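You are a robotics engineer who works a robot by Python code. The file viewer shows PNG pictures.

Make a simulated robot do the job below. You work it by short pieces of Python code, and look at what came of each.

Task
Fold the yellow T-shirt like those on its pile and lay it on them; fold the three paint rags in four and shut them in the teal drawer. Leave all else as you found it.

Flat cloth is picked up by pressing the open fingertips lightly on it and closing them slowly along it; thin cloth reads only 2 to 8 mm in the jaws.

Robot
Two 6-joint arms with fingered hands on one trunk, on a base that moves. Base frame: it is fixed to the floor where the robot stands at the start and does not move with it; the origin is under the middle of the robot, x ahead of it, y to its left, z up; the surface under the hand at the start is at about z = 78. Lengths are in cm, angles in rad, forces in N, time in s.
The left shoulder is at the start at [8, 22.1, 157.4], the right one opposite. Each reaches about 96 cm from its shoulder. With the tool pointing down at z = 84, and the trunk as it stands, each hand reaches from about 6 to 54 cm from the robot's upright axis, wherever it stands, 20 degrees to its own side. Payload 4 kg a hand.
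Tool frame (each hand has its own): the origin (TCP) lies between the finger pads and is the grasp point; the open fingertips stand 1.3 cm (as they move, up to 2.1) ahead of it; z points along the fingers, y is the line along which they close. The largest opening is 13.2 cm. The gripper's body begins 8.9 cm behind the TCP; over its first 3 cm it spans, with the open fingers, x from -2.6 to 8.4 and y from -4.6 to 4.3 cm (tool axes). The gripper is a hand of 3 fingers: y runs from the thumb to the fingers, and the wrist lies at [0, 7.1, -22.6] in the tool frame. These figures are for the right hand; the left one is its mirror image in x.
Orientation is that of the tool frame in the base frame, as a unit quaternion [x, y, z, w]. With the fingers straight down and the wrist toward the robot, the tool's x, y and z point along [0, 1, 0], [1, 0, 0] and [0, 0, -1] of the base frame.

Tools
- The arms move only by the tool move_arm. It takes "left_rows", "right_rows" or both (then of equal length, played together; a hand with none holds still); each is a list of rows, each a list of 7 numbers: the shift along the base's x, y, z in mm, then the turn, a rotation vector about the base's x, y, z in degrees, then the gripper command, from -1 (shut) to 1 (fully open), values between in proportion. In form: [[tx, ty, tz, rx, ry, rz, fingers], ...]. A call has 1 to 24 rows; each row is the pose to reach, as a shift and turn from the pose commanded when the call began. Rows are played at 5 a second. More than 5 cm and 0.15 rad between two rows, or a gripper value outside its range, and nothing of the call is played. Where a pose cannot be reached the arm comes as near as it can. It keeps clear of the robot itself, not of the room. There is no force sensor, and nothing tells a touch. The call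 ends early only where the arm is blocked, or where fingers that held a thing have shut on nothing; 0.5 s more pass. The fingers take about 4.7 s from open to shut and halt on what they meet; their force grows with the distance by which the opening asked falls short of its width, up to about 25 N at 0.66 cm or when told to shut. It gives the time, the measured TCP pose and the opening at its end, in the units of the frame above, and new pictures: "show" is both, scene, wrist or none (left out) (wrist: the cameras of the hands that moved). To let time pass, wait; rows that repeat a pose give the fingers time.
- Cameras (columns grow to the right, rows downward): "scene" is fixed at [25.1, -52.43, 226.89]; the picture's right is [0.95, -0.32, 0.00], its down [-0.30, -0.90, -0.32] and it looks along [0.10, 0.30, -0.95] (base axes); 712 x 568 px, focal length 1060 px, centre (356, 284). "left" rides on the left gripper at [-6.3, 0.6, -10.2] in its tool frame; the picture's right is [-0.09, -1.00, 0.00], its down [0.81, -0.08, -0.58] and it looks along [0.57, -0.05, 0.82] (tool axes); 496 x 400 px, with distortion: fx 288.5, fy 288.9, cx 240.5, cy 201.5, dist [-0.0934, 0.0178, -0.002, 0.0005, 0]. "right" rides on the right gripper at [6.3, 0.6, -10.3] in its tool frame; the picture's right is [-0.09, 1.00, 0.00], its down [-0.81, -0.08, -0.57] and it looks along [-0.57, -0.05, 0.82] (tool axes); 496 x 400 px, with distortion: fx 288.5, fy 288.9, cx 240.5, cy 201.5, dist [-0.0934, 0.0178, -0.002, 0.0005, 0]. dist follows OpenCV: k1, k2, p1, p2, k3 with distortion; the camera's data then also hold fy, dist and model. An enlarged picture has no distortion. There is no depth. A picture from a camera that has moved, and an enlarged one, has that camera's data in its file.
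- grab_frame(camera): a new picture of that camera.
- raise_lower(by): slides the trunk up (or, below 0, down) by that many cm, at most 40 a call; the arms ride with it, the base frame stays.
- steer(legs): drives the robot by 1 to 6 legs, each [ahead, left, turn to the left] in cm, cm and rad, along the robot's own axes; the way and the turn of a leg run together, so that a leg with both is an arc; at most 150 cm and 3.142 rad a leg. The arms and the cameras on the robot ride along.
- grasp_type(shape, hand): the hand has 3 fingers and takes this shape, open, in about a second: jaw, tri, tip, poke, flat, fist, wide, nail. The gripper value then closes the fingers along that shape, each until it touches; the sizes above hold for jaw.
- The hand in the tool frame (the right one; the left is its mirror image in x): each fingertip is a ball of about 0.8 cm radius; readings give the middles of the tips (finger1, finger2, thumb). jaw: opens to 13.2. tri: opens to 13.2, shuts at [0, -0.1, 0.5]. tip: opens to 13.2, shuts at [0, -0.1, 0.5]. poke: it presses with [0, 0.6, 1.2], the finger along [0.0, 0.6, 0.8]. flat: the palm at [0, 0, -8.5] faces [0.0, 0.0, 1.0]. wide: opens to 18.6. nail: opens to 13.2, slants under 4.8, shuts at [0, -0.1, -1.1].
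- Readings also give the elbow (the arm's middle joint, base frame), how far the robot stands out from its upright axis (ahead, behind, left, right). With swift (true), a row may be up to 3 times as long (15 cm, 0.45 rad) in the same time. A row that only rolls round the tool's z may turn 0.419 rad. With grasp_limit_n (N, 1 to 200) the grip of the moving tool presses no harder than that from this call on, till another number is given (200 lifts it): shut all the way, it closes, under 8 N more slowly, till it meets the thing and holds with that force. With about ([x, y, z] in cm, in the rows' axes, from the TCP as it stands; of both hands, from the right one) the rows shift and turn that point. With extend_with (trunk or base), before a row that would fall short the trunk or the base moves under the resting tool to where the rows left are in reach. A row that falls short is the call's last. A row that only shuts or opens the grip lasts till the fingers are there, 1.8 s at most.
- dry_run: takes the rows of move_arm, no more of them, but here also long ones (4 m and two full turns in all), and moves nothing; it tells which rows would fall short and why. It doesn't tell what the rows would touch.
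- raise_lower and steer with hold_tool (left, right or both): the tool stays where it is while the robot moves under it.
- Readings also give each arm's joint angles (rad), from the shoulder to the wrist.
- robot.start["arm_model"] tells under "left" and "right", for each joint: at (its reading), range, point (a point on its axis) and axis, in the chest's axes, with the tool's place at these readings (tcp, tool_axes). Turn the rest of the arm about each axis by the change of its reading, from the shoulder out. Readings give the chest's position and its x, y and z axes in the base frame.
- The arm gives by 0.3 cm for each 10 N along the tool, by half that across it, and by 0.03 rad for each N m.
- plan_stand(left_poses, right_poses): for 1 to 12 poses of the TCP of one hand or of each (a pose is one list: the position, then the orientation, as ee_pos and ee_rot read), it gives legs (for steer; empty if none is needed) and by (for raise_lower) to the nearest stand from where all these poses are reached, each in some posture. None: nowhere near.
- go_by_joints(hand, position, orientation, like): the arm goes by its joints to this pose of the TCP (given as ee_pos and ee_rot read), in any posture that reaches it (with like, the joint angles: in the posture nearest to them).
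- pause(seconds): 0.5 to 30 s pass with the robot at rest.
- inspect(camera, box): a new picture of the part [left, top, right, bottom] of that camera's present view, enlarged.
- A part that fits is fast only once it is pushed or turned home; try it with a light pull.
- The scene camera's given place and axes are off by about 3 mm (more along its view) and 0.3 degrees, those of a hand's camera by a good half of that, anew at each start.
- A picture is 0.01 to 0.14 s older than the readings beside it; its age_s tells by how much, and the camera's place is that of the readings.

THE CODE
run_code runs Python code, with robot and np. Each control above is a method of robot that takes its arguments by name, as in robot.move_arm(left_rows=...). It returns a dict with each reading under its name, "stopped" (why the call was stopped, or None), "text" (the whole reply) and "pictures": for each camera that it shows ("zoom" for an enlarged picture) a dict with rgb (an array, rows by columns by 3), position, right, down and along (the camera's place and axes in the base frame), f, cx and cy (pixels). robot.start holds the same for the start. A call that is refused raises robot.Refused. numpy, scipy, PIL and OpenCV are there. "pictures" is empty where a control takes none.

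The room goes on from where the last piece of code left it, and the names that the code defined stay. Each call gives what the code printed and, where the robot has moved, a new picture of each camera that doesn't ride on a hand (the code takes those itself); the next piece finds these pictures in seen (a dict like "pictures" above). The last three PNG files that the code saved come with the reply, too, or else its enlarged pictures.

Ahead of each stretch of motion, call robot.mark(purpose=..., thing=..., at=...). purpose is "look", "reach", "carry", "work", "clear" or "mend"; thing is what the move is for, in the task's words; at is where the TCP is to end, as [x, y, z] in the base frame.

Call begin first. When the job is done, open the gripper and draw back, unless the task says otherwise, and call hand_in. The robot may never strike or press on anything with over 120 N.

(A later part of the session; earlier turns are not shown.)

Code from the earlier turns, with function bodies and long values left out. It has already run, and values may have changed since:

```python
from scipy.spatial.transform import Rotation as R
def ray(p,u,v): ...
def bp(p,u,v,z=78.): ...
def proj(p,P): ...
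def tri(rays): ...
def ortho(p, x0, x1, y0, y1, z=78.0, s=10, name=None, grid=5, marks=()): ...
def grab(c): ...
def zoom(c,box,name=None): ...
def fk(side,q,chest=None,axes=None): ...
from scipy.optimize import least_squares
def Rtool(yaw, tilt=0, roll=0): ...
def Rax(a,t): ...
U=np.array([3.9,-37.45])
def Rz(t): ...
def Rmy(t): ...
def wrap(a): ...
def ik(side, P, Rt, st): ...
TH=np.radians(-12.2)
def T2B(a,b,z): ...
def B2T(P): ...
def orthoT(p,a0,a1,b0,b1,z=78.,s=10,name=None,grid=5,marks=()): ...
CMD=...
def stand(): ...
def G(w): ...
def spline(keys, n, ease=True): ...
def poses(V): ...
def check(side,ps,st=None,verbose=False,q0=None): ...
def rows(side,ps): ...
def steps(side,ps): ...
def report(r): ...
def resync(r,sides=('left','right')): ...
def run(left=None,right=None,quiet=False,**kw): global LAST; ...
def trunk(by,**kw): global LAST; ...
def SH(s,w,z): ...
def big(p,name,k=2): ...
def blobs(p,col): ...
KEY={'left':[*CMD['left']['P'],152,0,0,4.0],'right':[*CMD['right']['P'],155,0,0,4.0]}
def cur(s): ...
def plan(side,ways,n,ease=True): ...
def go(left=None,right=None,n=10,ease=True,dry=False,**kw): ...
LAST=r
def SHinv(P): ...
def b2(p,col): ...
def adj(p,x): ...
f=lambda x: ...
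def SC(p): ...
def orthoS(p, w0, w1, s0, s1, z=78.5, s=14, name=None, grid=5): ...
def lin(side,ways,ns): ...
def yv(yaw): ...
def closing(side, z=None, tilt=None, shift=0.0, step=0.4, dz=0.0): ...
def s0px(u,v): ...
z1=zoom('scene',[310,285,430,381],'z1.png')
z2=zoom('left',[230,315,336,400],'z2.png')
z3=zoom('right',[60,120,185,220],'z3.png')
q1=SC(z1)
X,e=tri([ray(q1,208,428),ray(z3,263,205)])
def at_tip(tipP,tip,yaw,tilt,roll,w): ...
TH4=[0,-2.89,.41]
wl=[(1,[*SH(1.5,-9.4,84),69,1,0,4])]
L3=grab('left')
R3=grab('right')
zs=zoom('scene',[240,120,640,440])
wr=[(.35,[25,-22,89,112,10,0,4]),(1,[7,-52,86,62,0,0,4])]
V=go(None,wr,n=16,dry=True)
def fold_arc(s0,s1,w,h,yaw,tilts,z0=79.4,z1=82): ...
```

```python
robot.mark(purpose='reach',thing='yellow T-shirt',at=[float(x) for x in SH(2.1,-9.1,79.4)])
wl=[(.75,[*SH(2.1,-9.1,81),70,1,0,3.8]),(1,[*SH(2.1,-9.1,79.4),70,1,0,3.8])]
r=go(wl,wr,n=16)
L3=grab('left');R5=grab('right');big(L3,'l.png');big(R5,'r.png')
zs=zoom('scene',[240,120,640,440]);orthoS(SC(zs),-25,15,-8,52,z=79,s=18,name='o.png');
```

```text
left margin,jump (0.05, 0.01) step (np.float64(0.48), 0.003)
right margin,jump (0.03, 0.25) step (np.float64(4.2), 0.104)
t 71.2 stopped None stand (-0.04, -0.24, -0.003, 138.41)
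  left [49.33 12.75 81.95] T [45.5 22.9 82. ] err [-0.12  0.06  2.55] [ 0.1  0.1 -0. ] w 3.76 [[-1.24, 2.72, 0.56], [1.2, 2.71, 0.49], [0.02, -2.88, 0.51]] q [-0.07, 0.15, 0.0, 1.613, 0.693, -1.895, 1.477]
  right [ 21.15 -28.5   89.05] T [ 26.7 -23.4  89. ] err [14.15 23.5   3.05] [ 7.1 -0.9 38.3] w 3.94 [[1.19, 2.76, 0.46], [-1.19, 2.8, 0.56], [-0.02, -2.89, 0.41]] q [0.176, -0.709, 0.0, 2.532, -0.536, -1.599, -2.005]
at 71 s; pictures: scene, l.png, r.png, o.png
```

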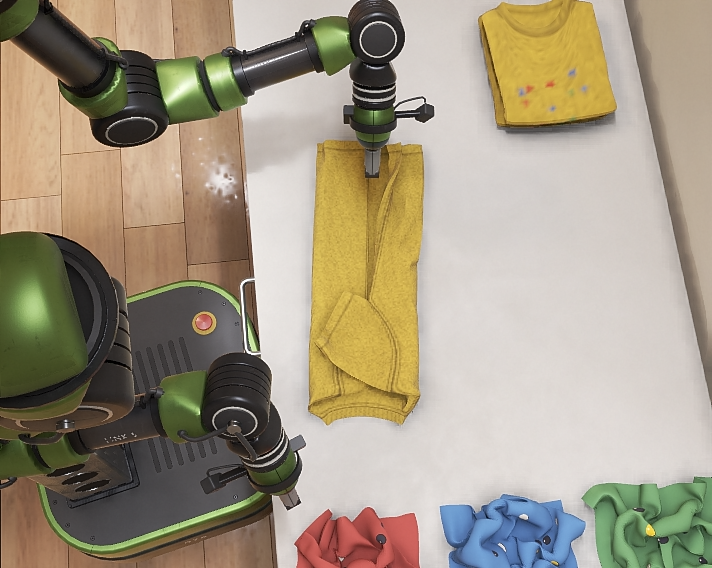

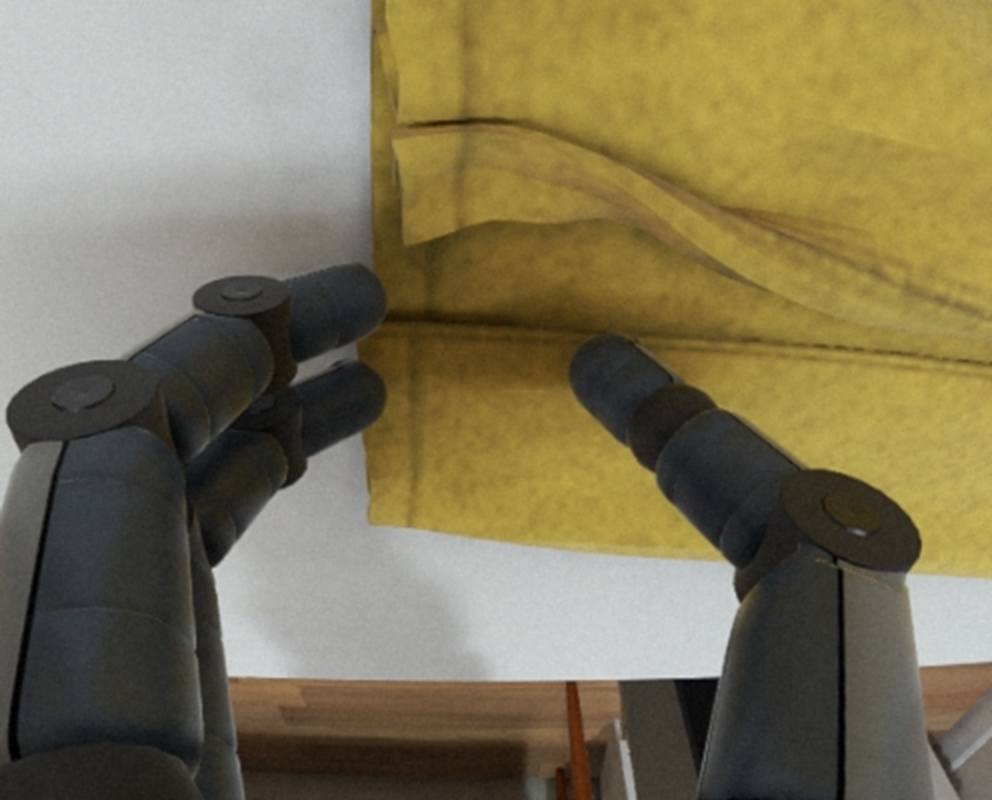

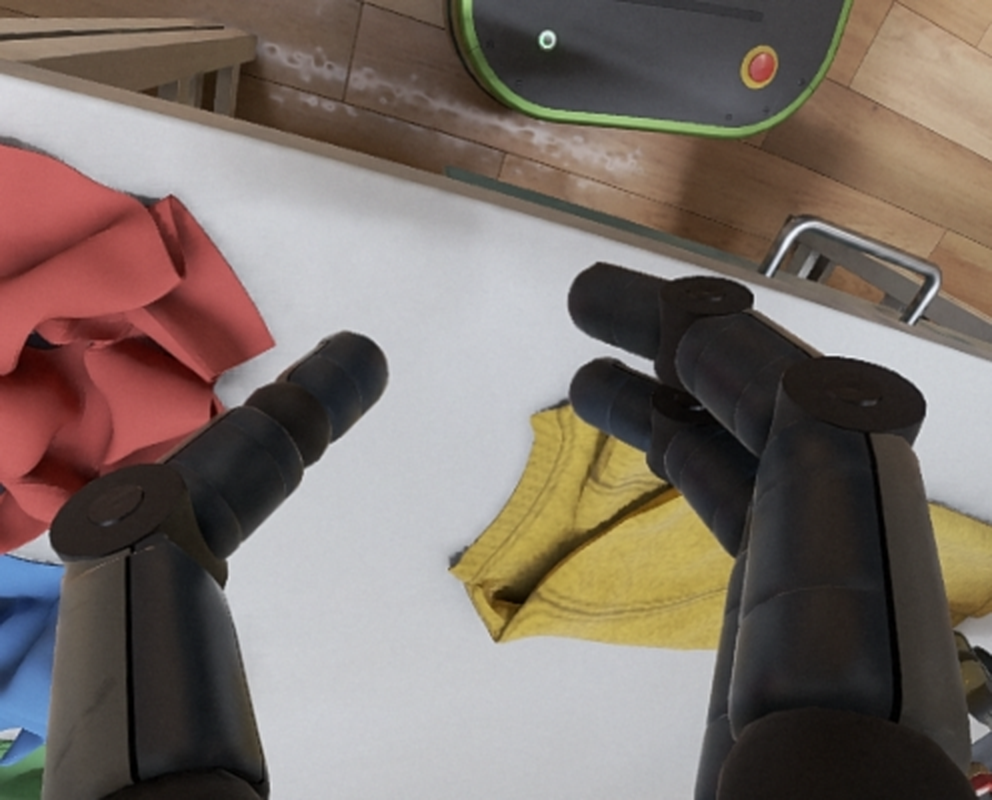

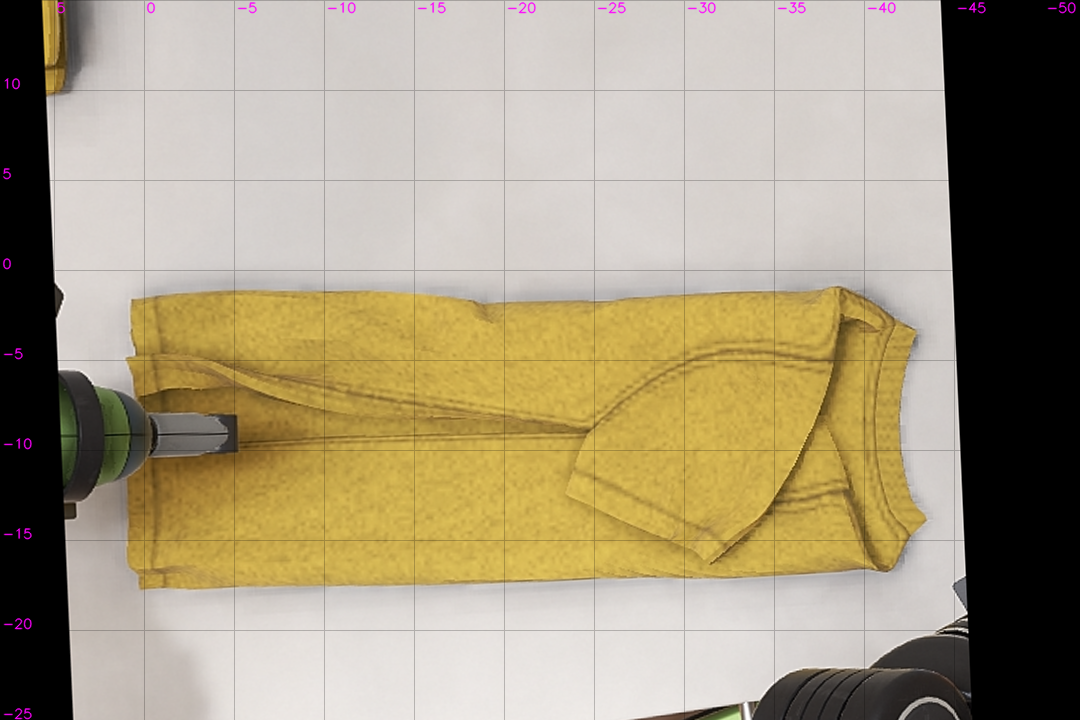

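```python
print(r['text']);print([k for k in r.keys()])
V=V['right'] if isinstance(V,dict) else V
print(V.round(1)[5:10])
z=zoom('right',[200,40,496,276],'z1.png');z=zoom('right',[0,0,250,200],'z2.png')
```

```text
time_s: 71.2
left_ee_pos: [49.33, 12.75, 81.95]
left_ee_rot: [0.174, 0.985, 0.009, 0.001]
left_gripper_width: 3.76
left_shape: jaw
left_fingertips: [[-1.24, 2.72, 0.56], [1.2, 2.71, 0.49], [0.02, -2.88, 0.51]]
left_joint angles: [-0.07, 0.15, 0.0, 1.613, 0.693, -1.895, 1.477]
left_elbow: [17.31, 21.4, 101.9]
right_ee_pos: [21.15, -28.5, 89.05]
right_ee_rot: [-0.09, 0.994, 0.061, -0.007]
right_gripper_width: 3.94
right_shape: jaw
right_fingertips: [[1.19, 2.76, 0.46], [-1.19, 2.8, 0.56], [-0.02, -2.89, 0.41]]
right_joint angles: [0.176, -0.709, 0.0, 2.532, -0.536, -1.599, -2.005]
right_elbow: [-13.2, -18.3, 107.5]
right hand out of reach, approached as far as the arm can: row 9 (row 9: the arm would meet the robot's body; short by 3.5 cm and 0.087 rad)
left joints allow a turn about the tool's z of: [0.175, -1.571]
right joints allow a turn about the tool's z of: [0.524, 0.0]
trunk travel left (down, up): [-63.7, 20.3]
robot x, y, heading: [-0.04, -0.24, -0.003]
stands out: [58.0, 29.0, 30.0, 36.0]
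chest position: [0.15, -0.04, 138.41]
chest axes: [[1.0, 0.0, -0.0011], [0.0, 1.0, 0.0003], [0.0011, -0.0003, 1.0]]
['stopped', 'text', 'time_s', 'left_ee_pos', 'left_ee_rot', 'left_gripper_width', 'left_shape', 'left_fingertips', 'left_joint angles', 'left_elbow', 'right_ee_pos', 'right_ee_rot', 'right_gripper_width', 'right_shape', 'right_fingertips', 'right_joint angles', 'right_elbow', 'right hand out of reach, approached as far as the arm can', "left joints allow a turn about the tool's z of", "right joints allow a turn about the tool's z of", 'trunk travel left (down, up)', 'robot x, y, heading', 'stands out', 'chest position', 'chest axes', 'pictures']
[[ 24.8 -22.3  89.  111.5   9.8   0.    4. ]
 [ 23.1 -25.3  89.  106.1   8.3   0.    4. ]
 [ 21.4 -28.4  89.  100.6   6.8   0.    4. ]
 [ 19.5 -31.6  88.9  95.2   5.3   0.    4. ]
 [ 17.6 -34.8  88.7  89.7   4.    0.    4. ]]
at 71 s; pictures: z1.png, z2.png
```

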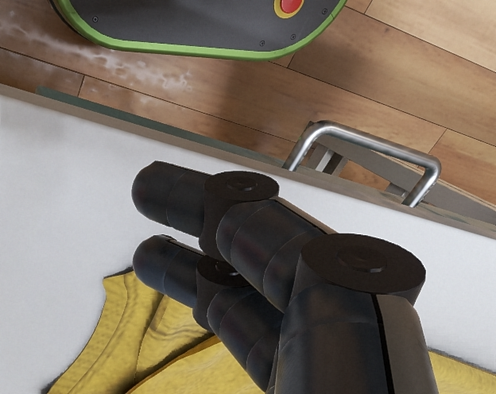

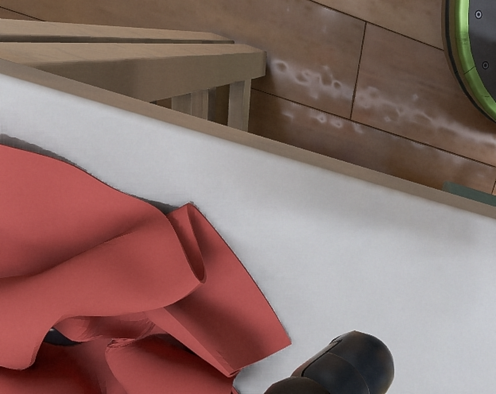

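```python
def key_from(Rt,near):
    f=lambda x:R.from_matrix(Rtool(*x)@Rt.T).as_rotvec()
    return list(least_squares(f,np.array(near,float)).x)
def resync(sides=('left','right'),w=None):
    for s in sides:
        CMD[s]['P']=np.array(LAST[s+'_ee_pos'],float)-[-.1,.05,.05];CMD[s]['R']=R.from_quat(LAST[s+'_ee_rot']).as_matrix()
        KEY[s]=[*CMD[s]['P'],*key_from(CMD[s]['R'],KEY[s][3:6]),KEY[s][6]]
def go(left=None,right=None,n=10,ease=True,dry=False,**kw):
    a={};Vs={};ok=True
    for s,w in(('left',left),('right',right)):
        if w is None:continue
        Vs[s]=w if isinstance(w,np.ndarray) else plan(s,w,n,ease);a[s]=poses(Vs[s])
        c=check(s,a[s]);stp=steps(s,a[s]);print(s,'margin,jump',c[:2],'step',[float(x) for x in stp])
        ok&=c[0]>-.005 and c[1]<.6
    force=kw.pop('force',None)
    t=robot.dry_run(**{s+'_rows':rows(s,a[s][:24]) for s in a})['text']
    if 'every row is in reach' not in t:print(t);ok=False
    if dry:print('ok' if ok else 'NOT OK');return Vs
    assert ok or force,'kinematics'
    r=run(**a,**kw)
    for s in Vs:KEY[s]=list(Vs[s][-1])
    if any('out of reach' in k for k in r) or r['stopped']:
        print('SHORT:',[ (k,r[k]) for k in r if 'out of reach' in k],r['stopped']);resync(list(Vs))
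    return r
KEY['right'][3]=100;resync();print(KEY)
wr=[(.45,[24,-41,90.5,80,0,0,4]),(1,[14,-58,90,55,0,0,4])]
wl=[(1,[*SH(2.1,-9.1,79.4),70,1,0,3.8])]
V=go(wl,wr,n=12,dry=True)
```

```text
{'left': [np.float64(49.43), np.float64(12.7), np.float64(81.9), np.float64(69.96355047099159), np.float64(1.035267086066002), np.float64(0.06653820035472019), np.float64(3.8)], 'right': [np.float64(21.25), np.float64(-28.55), np.float64(89.0), np.float64(100.33685340803419), np.float64(7.038686417206039), np.float64(0.169513951555257), np.float64(4.0)]}
left margin,jump (0.11, 0.01) step [0.25, 0.0]
right margin,jump (0.04, 0.12) step [4.09, 0.087]
right hand would fall short: row 1, 2, 3, 4, 5, 6, 7, 8, 9, 10, 11, 12 (row 1: the arm would meet the robot's body; short by 0.7 cm and 0.017 rad; another posture of the arm reaches the last pose; with extend_with the robot looks for a place from which the rows are in reach)
left fingertips at the last pose, as now bent (base frame): [[51.4, 14.9, 79.0], [49.2, 15.7, 79.0], [48.4, 10.1, 78.9]]
right fingertips at the last pose, as now bent (base frame): [[14.5, -55.0, 89.5], [16.5, -56.3, 89.5], [12.3, -60.3, 89.7]]
NOT OK
at 71 s; pictures: scene
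```

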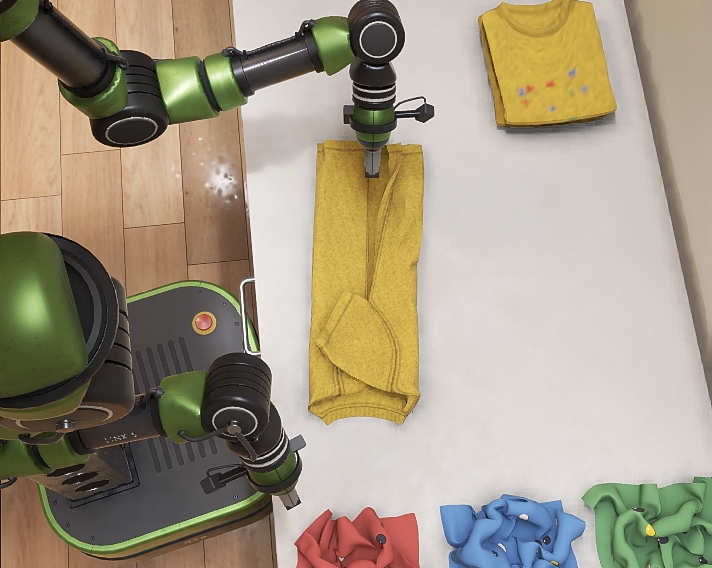

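```python
def elbow_clear(side,q):
    sg=1 if side=='left' else -1
    e=Rz(q[0]*sg)@Rmy(q[1])@np.array([U[0],0,U[1]])+[7.6,22.1*sg,0]
    dx=max(e[0]+6,-20-e[0],0);dy=max(abs(e[1])-11,0)
    return np.hypot(dx,dy)-7.5,e
_ik=ik
def ik(side,P,Rt,st):
    return [(q,min(m,elbow_clear(side,q)[0]/20)) for q,m in _ik(side,P,Rt,st)]
print(elbow_clear('right',LAST['right_joint angles']))
for wr in ([(.3,[29,-34,89.5,88,3,0,4]),(.62,[30,-47,90,70,0,0,4]),(1,[19,-62,90,50,0,0,4])],
           [(.3,[31,-34,89.5,88,3,0,4]),(.62,[32,-48,90,72,0,0,4]),(1,[19,-64,90,55,0,0,4])],):
    V=go(wl,wr,n=14,dry=True);check('right',poses(V['right']),verbose=True)
```

```text
(np.float64(-0.15094425313280624), array([-13.49167209, -18.34905575, -30.96424205]))
left margin,jump (0.11, 0.01) step [0.21, 0.0]
right margin,jump (0.03, 0.12) step [4.59, 0.087]
ok
0 [ 22.  -28.7  89. ] [ 0.15 -0.67  0.    2.52 -0.55 -1.64 -1.99] 0.03
1 [ 24.2 -29.5  89.1] [ 0.15 -0.59  0.    2.49 -0.57 -1.69 -1.98] 0.05
2 [ 26.7 -30.9  89.3] [ 0.18 -0.5   0.    2.44 -0.6  -1.74 -1.99] 0.05
3 [ 28.5 -32.8  89.4] [ 0.23 -0.42  0.    2.4  -0.63 -1.76 -1.99] 0.06
4 [ 29.2 -34.9  89.6] [ 0.29 -0.38  0.    2.37 -0.64 -1.77 -2.  ] 0.08
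5 [ 29.6 -38.   89.7] [ 0.39 -0.32  0.    2.33 -0.66 -1.77 -2.03] 0.13
6 [ 29.8 -41.7  89.9] [ 0.49 -0.26  0.    2.28 -0.67 -1.76 -2.06] 0.23
7 [ 30.  -45.5  90. ] [ 0.59 -0.18  0.    2.22 -0.67 -1.76 -2.08] 0.25
8 [ 29.8 -48.9  90. ] [ 0.68 -0.12  0.    2.16 -0.67 -1.75 -2.08] 0.25
9 [ 28.4 -52.2  90. ] [ 0.78 -0.07  0.    2.11 -0.67 -1.74 -2.1 ] 0.27
10 [ 25.9 -55.5  90. ] [ 0.89 -0.04  0.    2.07 -0.65 -1.72 -2.12] 0.29
11 [ 22.7 -58.8  90. ] [ 1.01 -0.    0.    2.04 -0.64 -1.69 -2.16] 0.31
12 [ 20.  -61.2  90. ] [ 1.11  0.03  0.    2.   -0.62 -1.67 -2.18] 0.34
13 [ 19. -62.  90.] [ 1.14  0.04  0.    1.99 -0.62 -1.66 -2.19] 0.35
left margin,jump (0.11, 0.01) step [0.21, 0.0]
right margin,jump (0.04, 0.13) step [5.16, 0.077]
ok
0 [ 22.2 -28.7  89. ] [ 0.14 -0.67  0.    2.52 -0.55 -1.64 -1.98] 0.04
1 [ 25.  -29.4  89.1] [ 0.14 -0.57  0.    2.47 -0.58 -1.71 -1.98] 0.07
2 [ 28.2 -30.9  89.3] [ 0.16 -0.45  0.    2.41 -0.61 -1.76 -1.98] 0.08
3 [ 30.4 -32.7  89.4] [ 0.2  -0.37  0.    2.36 -0.63 -1.79 -1.99] 0.12
4 [ 31.2 -35.   89.6] [ 0.27 -0.32  0.    2.32 -0.65 -1.79 -2.  ] 0.16
5 [ 31.6 -38.3  89.7] [ 0.37 -0.27  0.    2.29 -0.66 -1.78 -2.03] 0.22
6 [ 31.8 -42.3  89.9] [ 0.48 -0.2   0.    2.23 -0.67 -1.76 -2.07] 0.24
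7 [ 32.  -46.4  90. ] [ 0.58 -0.13  0.    2.17 -0.67 -1.75 -2.09] 0.26
8 [ 31.7 -50.   90. ] [ 0.67 -0.07  0.    2.1  -0.66 -1.74 -2.11] 0.27
9 [ 30.1 -53.5  90. ] [ 0.78 -0.03  0.    2.06 -0.65 -1.71 -2.13] 0.29
10 [ 27.2 -57.1  90. ] [ 0.9   0.    0.    2.03 -0.63 -1.68 -2.17] 0.33
11 [ 23.4 -60.5  90. ] [ 1.03  0.03  0.    1.99 -0.6  -1.64 -2.22] 0.37
12 [ 20.1 -63.1  90. ] [ 1.13  0.06  0.    1.96 -0.58 -1.61 -2.26] 0.4
13 [ 19. -64.  90.] [ 1.17  0.07  0.    1.95 -0.57 -1.6  -2.27] 0.41
at 71 s; pictures: scene
```

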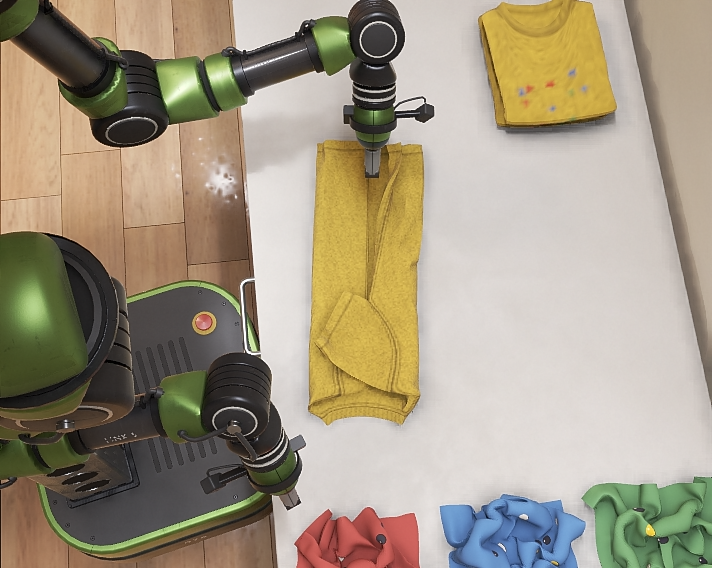

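```python
wr=[(.42,[29.5,-34,90,88,3,0,4]),(1,[30,-55,92,62,0,0,4])]
r=go(wl,wr,n=10)
R6=grab('right');big(R6,'r.png')
robot.mark(purpose='work',thing='yellow T-shirt',at=[float(x) for x in SH(39,-8.8,82)])
r=go(closing('left',shift=-1,step=.38,dz=-.1))
L3=grab('left');big(L3,'l.png')
zs=zoom('scene',[240,120,640,440]);orthoS(SC(zs),-25,15,-8,52,z=79,s=18,name='o.png');
```

```text
left margin,jump (0.11, 0.01) step [0.31, 0.0]
right margin,jump (0.04, 0.13) step [5.31, 0.106]
Traceback (most recent call last):
  File "code37", line 3, in <module>
    r=go(wl,wr,n=10)
  File "code35", line 21, in go
    r=run(**a,**kw)
  File "code9", line 64, in run
    r=robot.move_arm(**a,**kw);LAST=r
Refused: row 8 steps farther than a row can; nothing moved
at 71 s; pictures: scene
```

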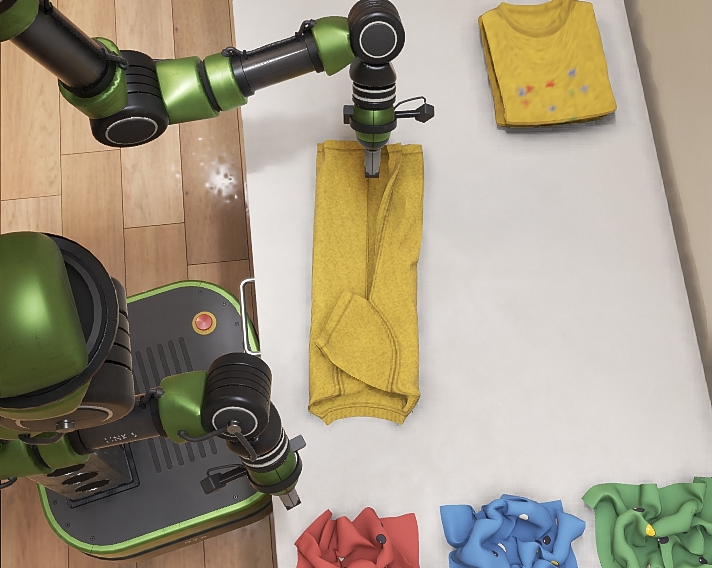

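```python
robot.mark(purpose='reach',thing='yellow T-shirt',at=[float(x) for x in SH(2.1,-9.1,79.4)])
r=go(wl,wr,n=12)
R6=grab('right');big(R6,'r.png');L3=grab('left');big(L3,'l.png')
```

```text
left margin,jump (0.11, 0.01) step [0.25, 0.0]
right margin,jump (0.03, 0.1) step [4.41, 0.087]
t 74.3 stopped None stand (-0.04, -0.24, -0.003, 138.42)
  left [49.41 12.71 79.67] T [45.6 22.9 79.7] err [-0.04  0.02  0.27] [0.1 0.  0.1] w 3.83 [[-1.24, 2.72, 0.56], [1.2, 2.71, 0.49], [-0.05, -2.71, 0.48]] q [-0.07, 0.148, 0.0, 1.548, 0.679, -1.843, 1.433]
  right [ 29.91 -55.    92.05] T [ 40.9 -47.4  92. ] err [-0.09  0.    0.05] [-0.3 -0.1 -0. ] w 3.94 [[1.19, 2.76, 0.46], [-1.19, 2.8, 0.56], [-0.02, -2.89, 0.41]] q [0.813, 0.028, 0.0, 2.061, -0.672, -1.768, -2.14]
at 74 s; pictures: scene, r.png, l.png
```

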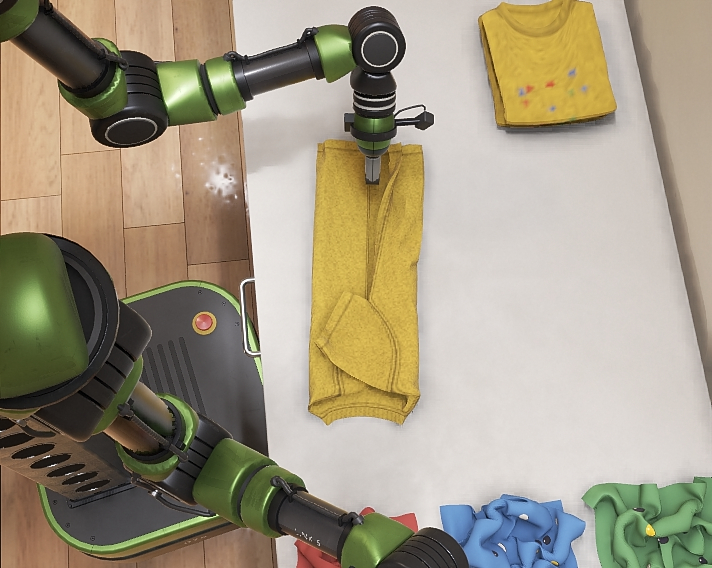

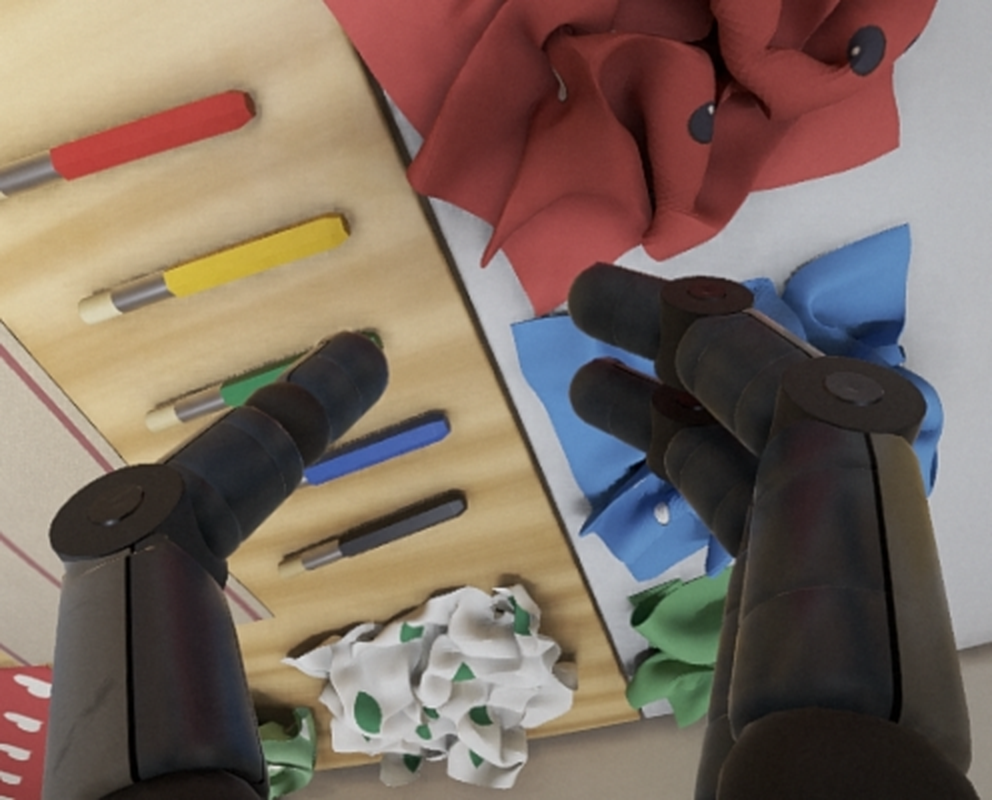

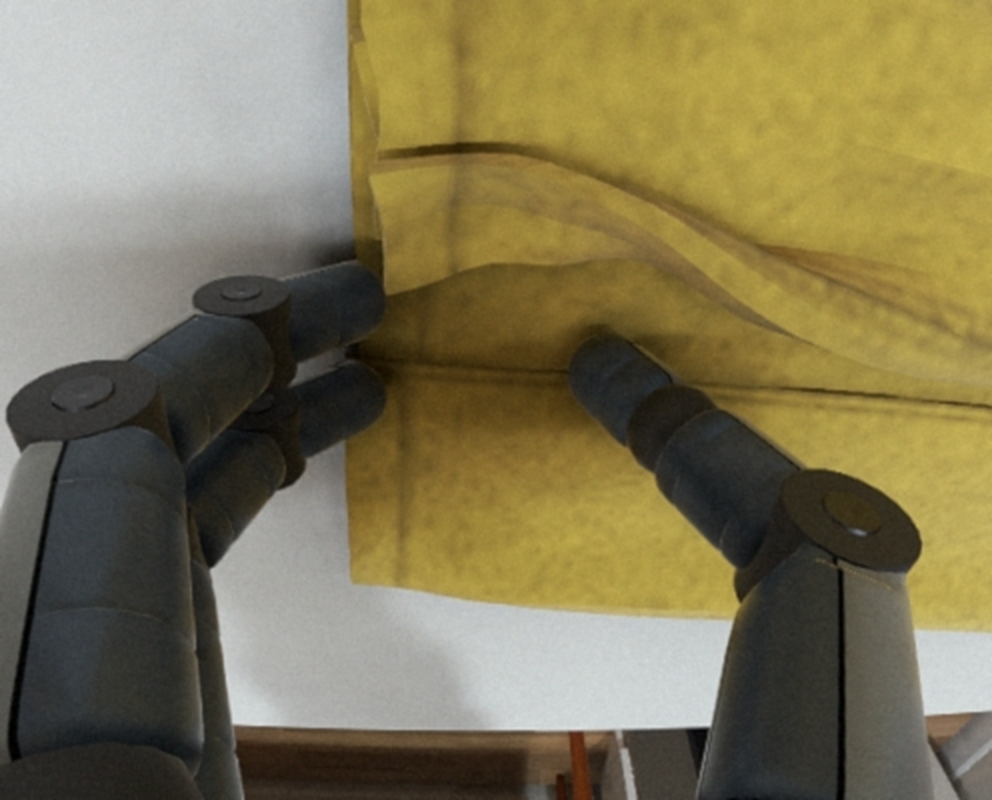

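```python
robot.mark(purpose='work',thing='yellow T-shirt',at=[float(x) for x in SH(39,-8.8,82)])
r=go(closing('left',z=79.33,shift=-1,step=.38,dz=-.1))
L3=grab('left');big(L3,'l.png')
zs=zoom('scene',[240,120,640,440]);orthoS(SC(zs),-25,15,-8,52,z=79,s=18,name='o.png');
```

```text
left margin,jump (0.17, 0.01) step [0.2, 0.0]
t 76.8 stopped None stand (-0.04, -0.24, -0.003, 138.42)
  left [48.8  10.94 79.42] T [45.4 21.  79.4] err [-0.    0.04  0.19] [0.2 0.  0.1] w 0.68 [[-1.28, 0.62, 0.37], [1.13, 0.76, 0.25], [-0.07, -0.45, 0.01]] q [-0.112, 0.134, 0.0, 1.559, 0.681, -1.813, 1.463]
  right [ 29.9  -55.03  92.07] T [ 40.9 -47.5  92.1] err [-0.1  -0.03  0.07] [-0.4 -0.   0.1] w 3.94 [[1.19, 2.76, 0.46], [-1.19, 2.8, 0.56], [-0.02, -2.89, 0.41]] q [0.813, 0.028, 0.0, 2.061, -0.674, -1.766, -2.142]
at 77 s; pictures: scene, l.png, o.png
```

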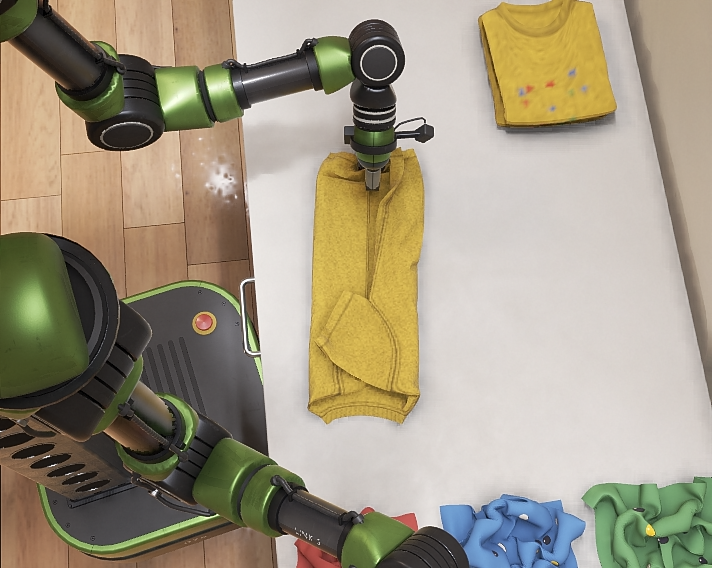

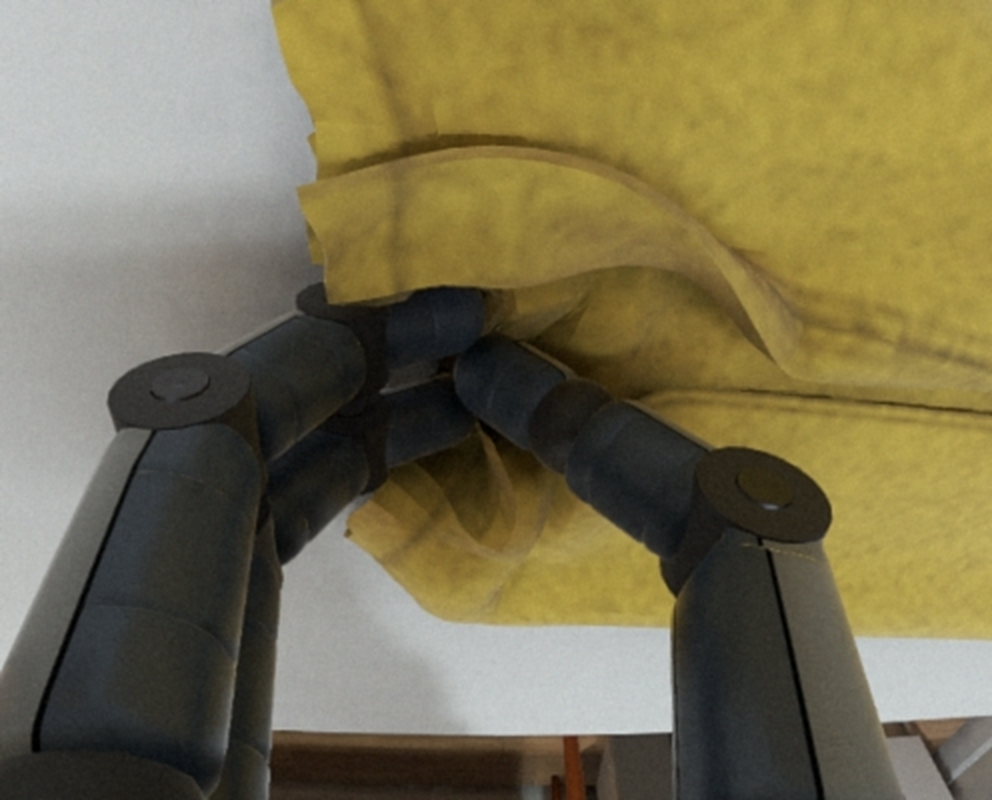

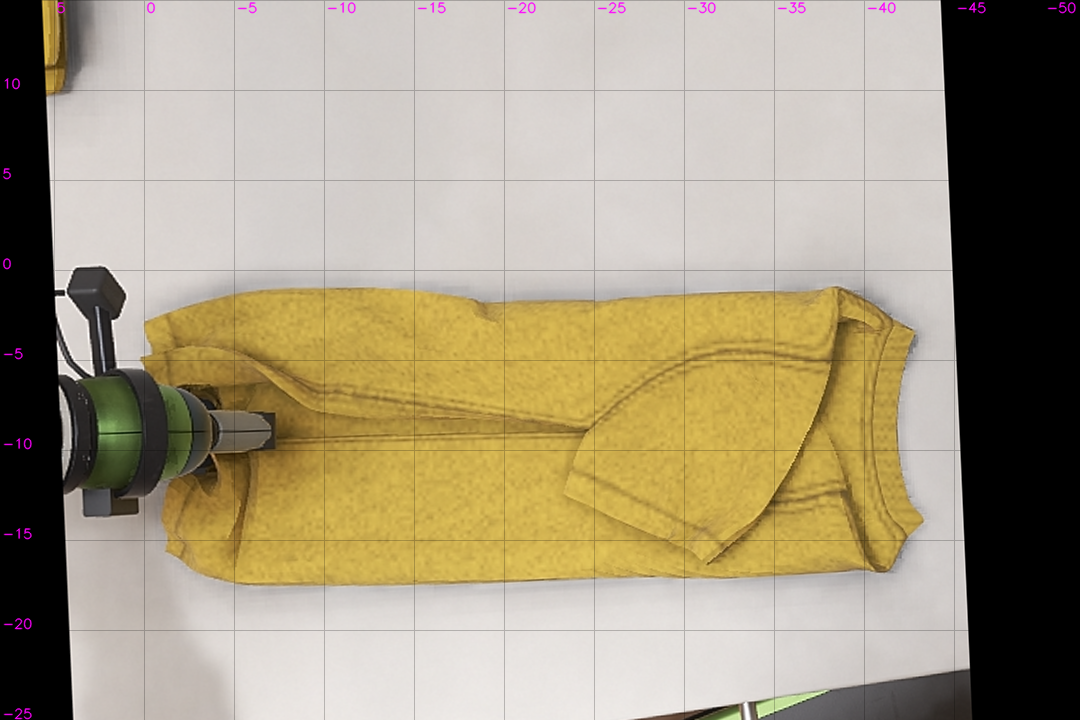

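```python
wl=[(.3,[*SH(5.3,-9.1,85),73,3,0,0]),(.65,[*SH(11,-9.1,92),78,10,0,0]),(1,[*SH(20,-9,95.5),78,22,0,0])]
r=go(wl,None,n=12)
L3=grab('left');big(L3,'l.png')
zs=zoom('scene',[240,120,640,440],'z1.png')
```

```text
left margin,jump (0.01, 0.1) step [2.84, 0.063]
t 80.1 stopped None stand (-0.04, -0.24, -0.003, 138.41)
  left [43.03 -4.06 95.61] T [42.9  5.1 95.6] err [-0.07 -0.01  0.11] [-0.3  0.1 -0.2] w 0.48 [[-1.24, 0.77, 0.41], [1.21, 0.6, 0.27], [-0.07, -0.45, 0.01]] q [-0.677, 0.272, 0.0, 1.892, 0.312, -1.995, 2.189]
  right [ 29.91 -55.07  92.04] T [ 40.9 -47.5  92. ] err [-0.09 -0.07  0.04] [-0.4 -0.   0.1] w 3.94 [[1.19, 2.76, 0.46], [-1.19, 2.8, 0.56], [-0.02, -2.89, 0.41]] q [0.813, 0.028, 0.0, 2.061, -0.674, -1.766, -2.142]
at 81 s; pictures: scene, l.png, z1.png
```

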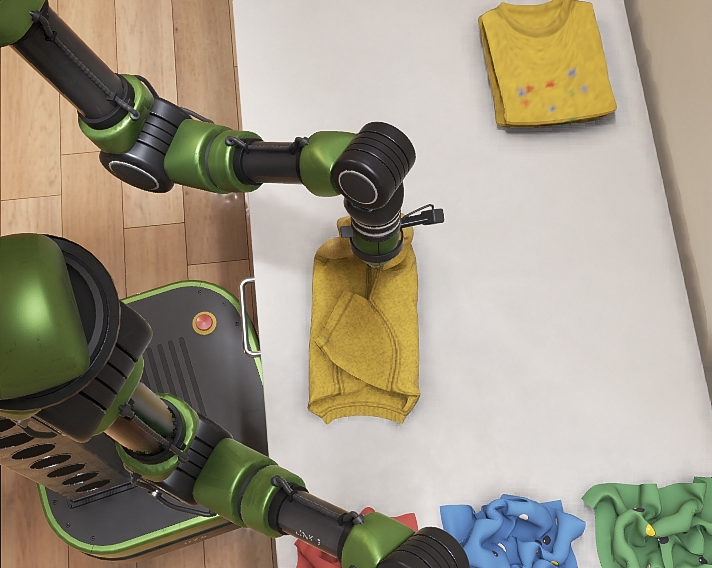

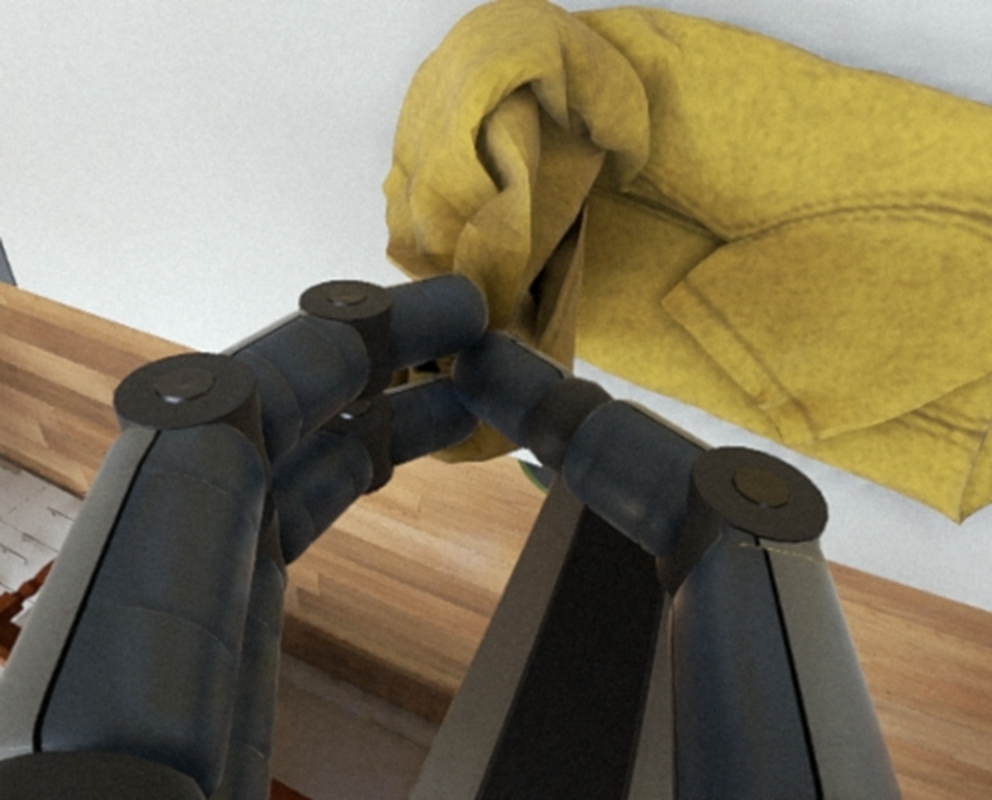

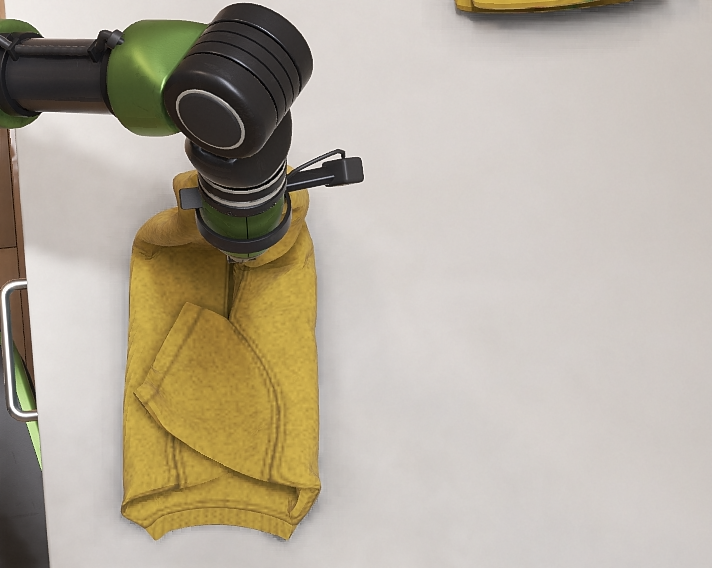

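```python
wl=[(.4,[*SH(29.5,-8.9,92.6),75,28,0,0]),(.75,[*SH(36,-8.8,86.8),71,32,0,0]),(1,[*SH(38.3,-8.8,82.3),70,35,0,0])]
r=go(wl,None,n=12)
L3=grab('left');big(L3,'l.png')
zs=zoom('scene',[240,160,560,440],'z1.png');orthoS(SC(zs),-25,10,10,52,z=80,s=22,name='o.png');
```

```text
left margin,jump (0.01, 0.1) step [2.65, 0.03]
t 87.6 stopped None stand (-0.04, -0.24, -0.003, 138.41)
  left [ 36.65 -21.11  82.32] T [ 40.3 -12.9  82.3] err [-0.05  0.08  0.02] [ 0.   0.2 -0.3] w 0.46 [[-1.24, 0.77, 0.41], [1.21, 0.6, 0.27], [-0.04, -0.26, -0.04]] q [-1.087, 0.517, 0.0, 1.084, 0.068, -1.543, 2.304]
  right [ 29.91 -55.05  92.05] T [ 40.9 -47.5  92. ] err [-0.09 -0.05  0.05] [-0.4 -0.   0.1] w 3.94 [[1.19, 2.76, 0.46], [-1.19, 2.8, 0.56], [-0.02, -2.89, 0.41]] q [0.812, 0.026, 0.0, 2.063, -0.674, -1.768, -2.14]
at 88 s; pictures: scene, l.png, z1.png, o.png
```

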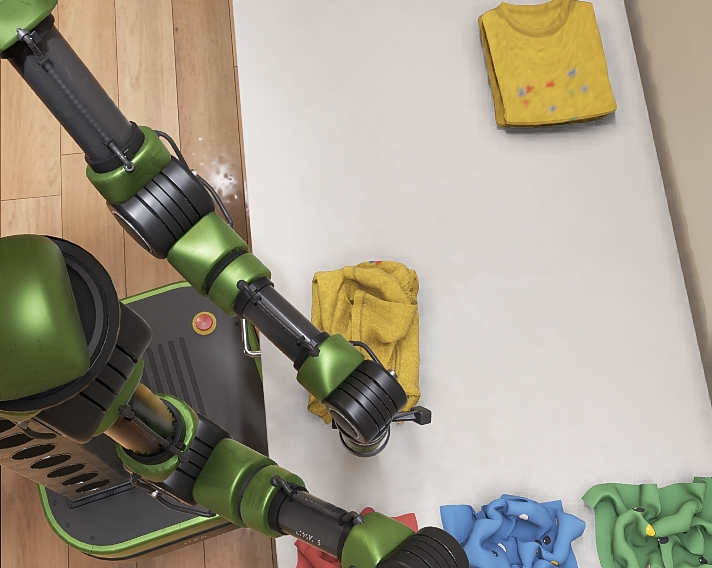

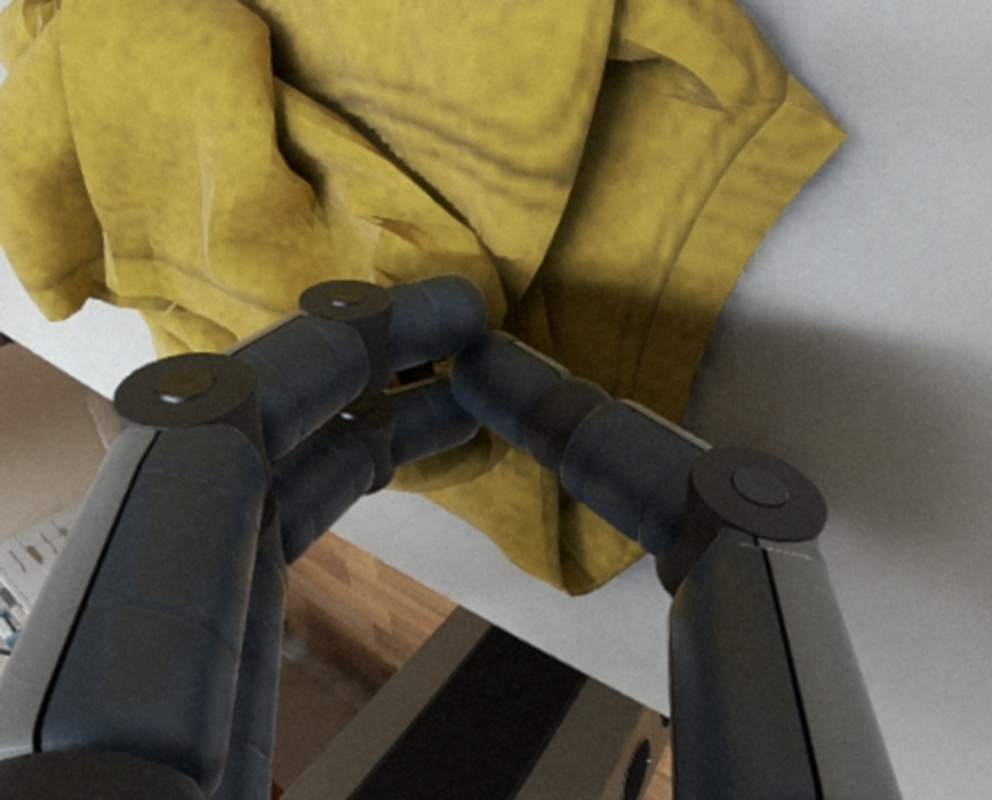

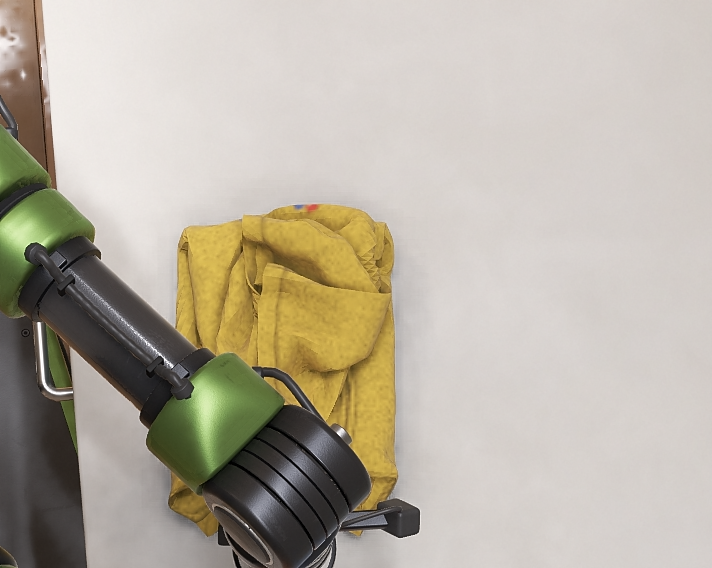

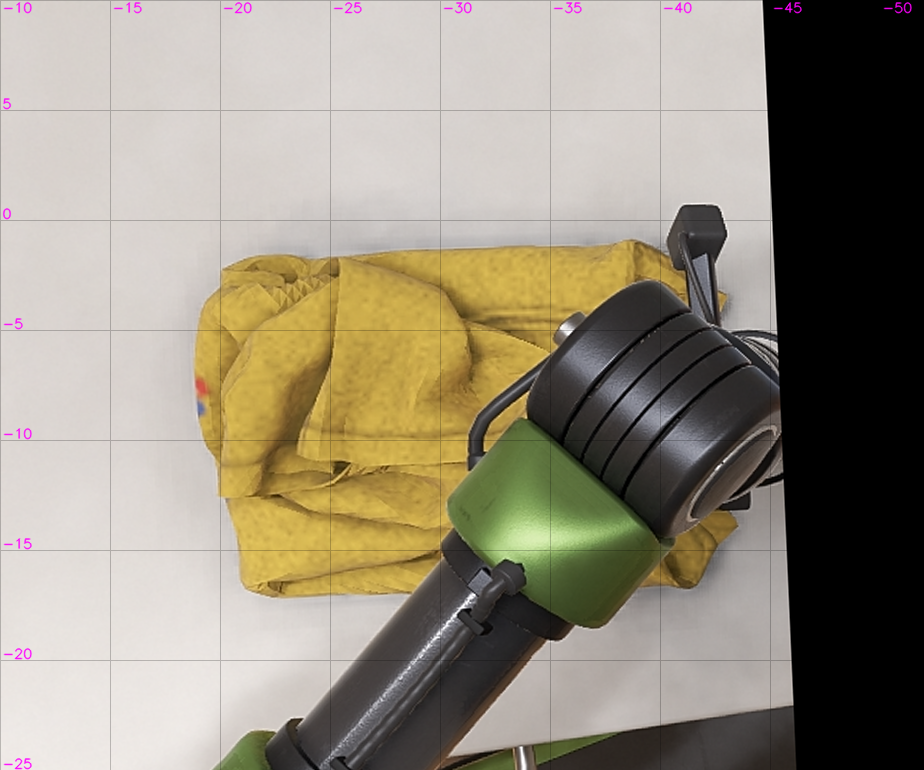

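```python
robot.mark(purpose='mend',thing='yellow T-shirt',at=[float(x) for x in SH(0.5,-9.3,80.4)])
wl=[(.13,[*SH(35.5,-8.8,88),71,32,0,0]),(.3,[*SH(29,-8.9,94),76,27,0,0]),(.5,[*SH(19,-9,96.5),82,20,0,0]),(.7,[*SH(9,-9.2,92),80,8,0,0]),(.87,[*SH(3,-9.3,85),75,1,0,0]),(1,[*SH(0.5,-9.3,80.6),72,0,0,0])]
r=go(wl,None,n=24)
L3=grab('left');big(L3,'l.png')
zs=zoom('scene',[240,110,560,440],'z1.png');orthoS(SC(zs),-25,10,-8,48,z=79,s=18,name='o.png');
```

```text
left margin,jump (0.0, 0.1) step [2.66, 0.054]
STOPPED time_s: 91.2
left_ee_pos: [46.14, 4.63, 93.4]
left_ee_rot: [0.08, 0.993, 0.09, 0.008]
left_gripper_width: 0.0
left_shape: jaw
left_fingertips: [[-1.22, 0.4, 0.54], [1.21, 0.52, 0.52], [0.0, -0.36, 0.3]]
left_joint angles: [-0.363, 0.168, 0.0, 1.962, 0.548, -1.953, 2.026]
left_elbow: [17.3, 18.51, 102.1]
right_ee_pos: [29.92, -55.02, 92.08]
right_ee_rot: [0.241, 0.971, -0.003, 0.001]
right_gripper_width: 3.94
right_shape: jaw
right_fingertips: [[1.19, 2.76, 0.46], [-1.19, 2.8, 0.56], [-0.02, -2.89, 0.41]]
right_joint angles: [0.813, 0.028, 0.0, 2.061, -0.672, -1.766, -2.142]
right_elbow: [11.3, -25.6, 101.0]
left joints allow a turn about the tool's z of: [0.0, -1.047]
trunk travel left (down, up): [-63.7, 20.3]
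robot x, y, heading: [-0.04, -0.24, -0.003]
stands out: [55.0, 29.0, 31.0, 62.0]
chest position: [0.25, -0.07, 138.41]
chest axes: [[1.0, -0.0001, -0.0018], [0.0001, 1.0, 0.0005], [0.0018, -0.0005, 1.0]]
stopped in row 16 (left hand): the held thing left the tool; the commanded pose is now the measured one
t 91.2 stopped stopped in row 16 (left hand): the held thing left the tool; the commanded pose is now the measured one stand (-0.04, -0.24, -0.003, 138.41)
  left [46.14  4.63 93.4 ] T [44.1 14.3 93.4] err [-3.7  -9.62 12.8 ] [10.1 -2.5  8.8] w 0.0 [[-1.22, 0.4, 0.54], [1.21, 0.52, 0.52], [0.0, -0.36, 0.3]] q [-0.363, 0.168, 0.0, 1.962, 0.548, -1.953, 2.026]
  right [ 29.92 -55.02  92.08] T [ 40.9 -47.5  92.1] err [-0.08 -0.02  0.08] [-0.4 -0.   0.1] w 3.94 [[1.19, 2.76, 0.46], [-1.19, 2.8, 0.56], [-0.02, -2.89, 0.41]] q [0.813, 0.028, 0.0, 2.061, -0.672, -1.766, -2.142]
SHORT: [] stopped in row 16 (left hand): the held thing left the tool; the commanded pose is now the measured one
at 92 s; pictures: scene, l.png, z1.png, o.png
```

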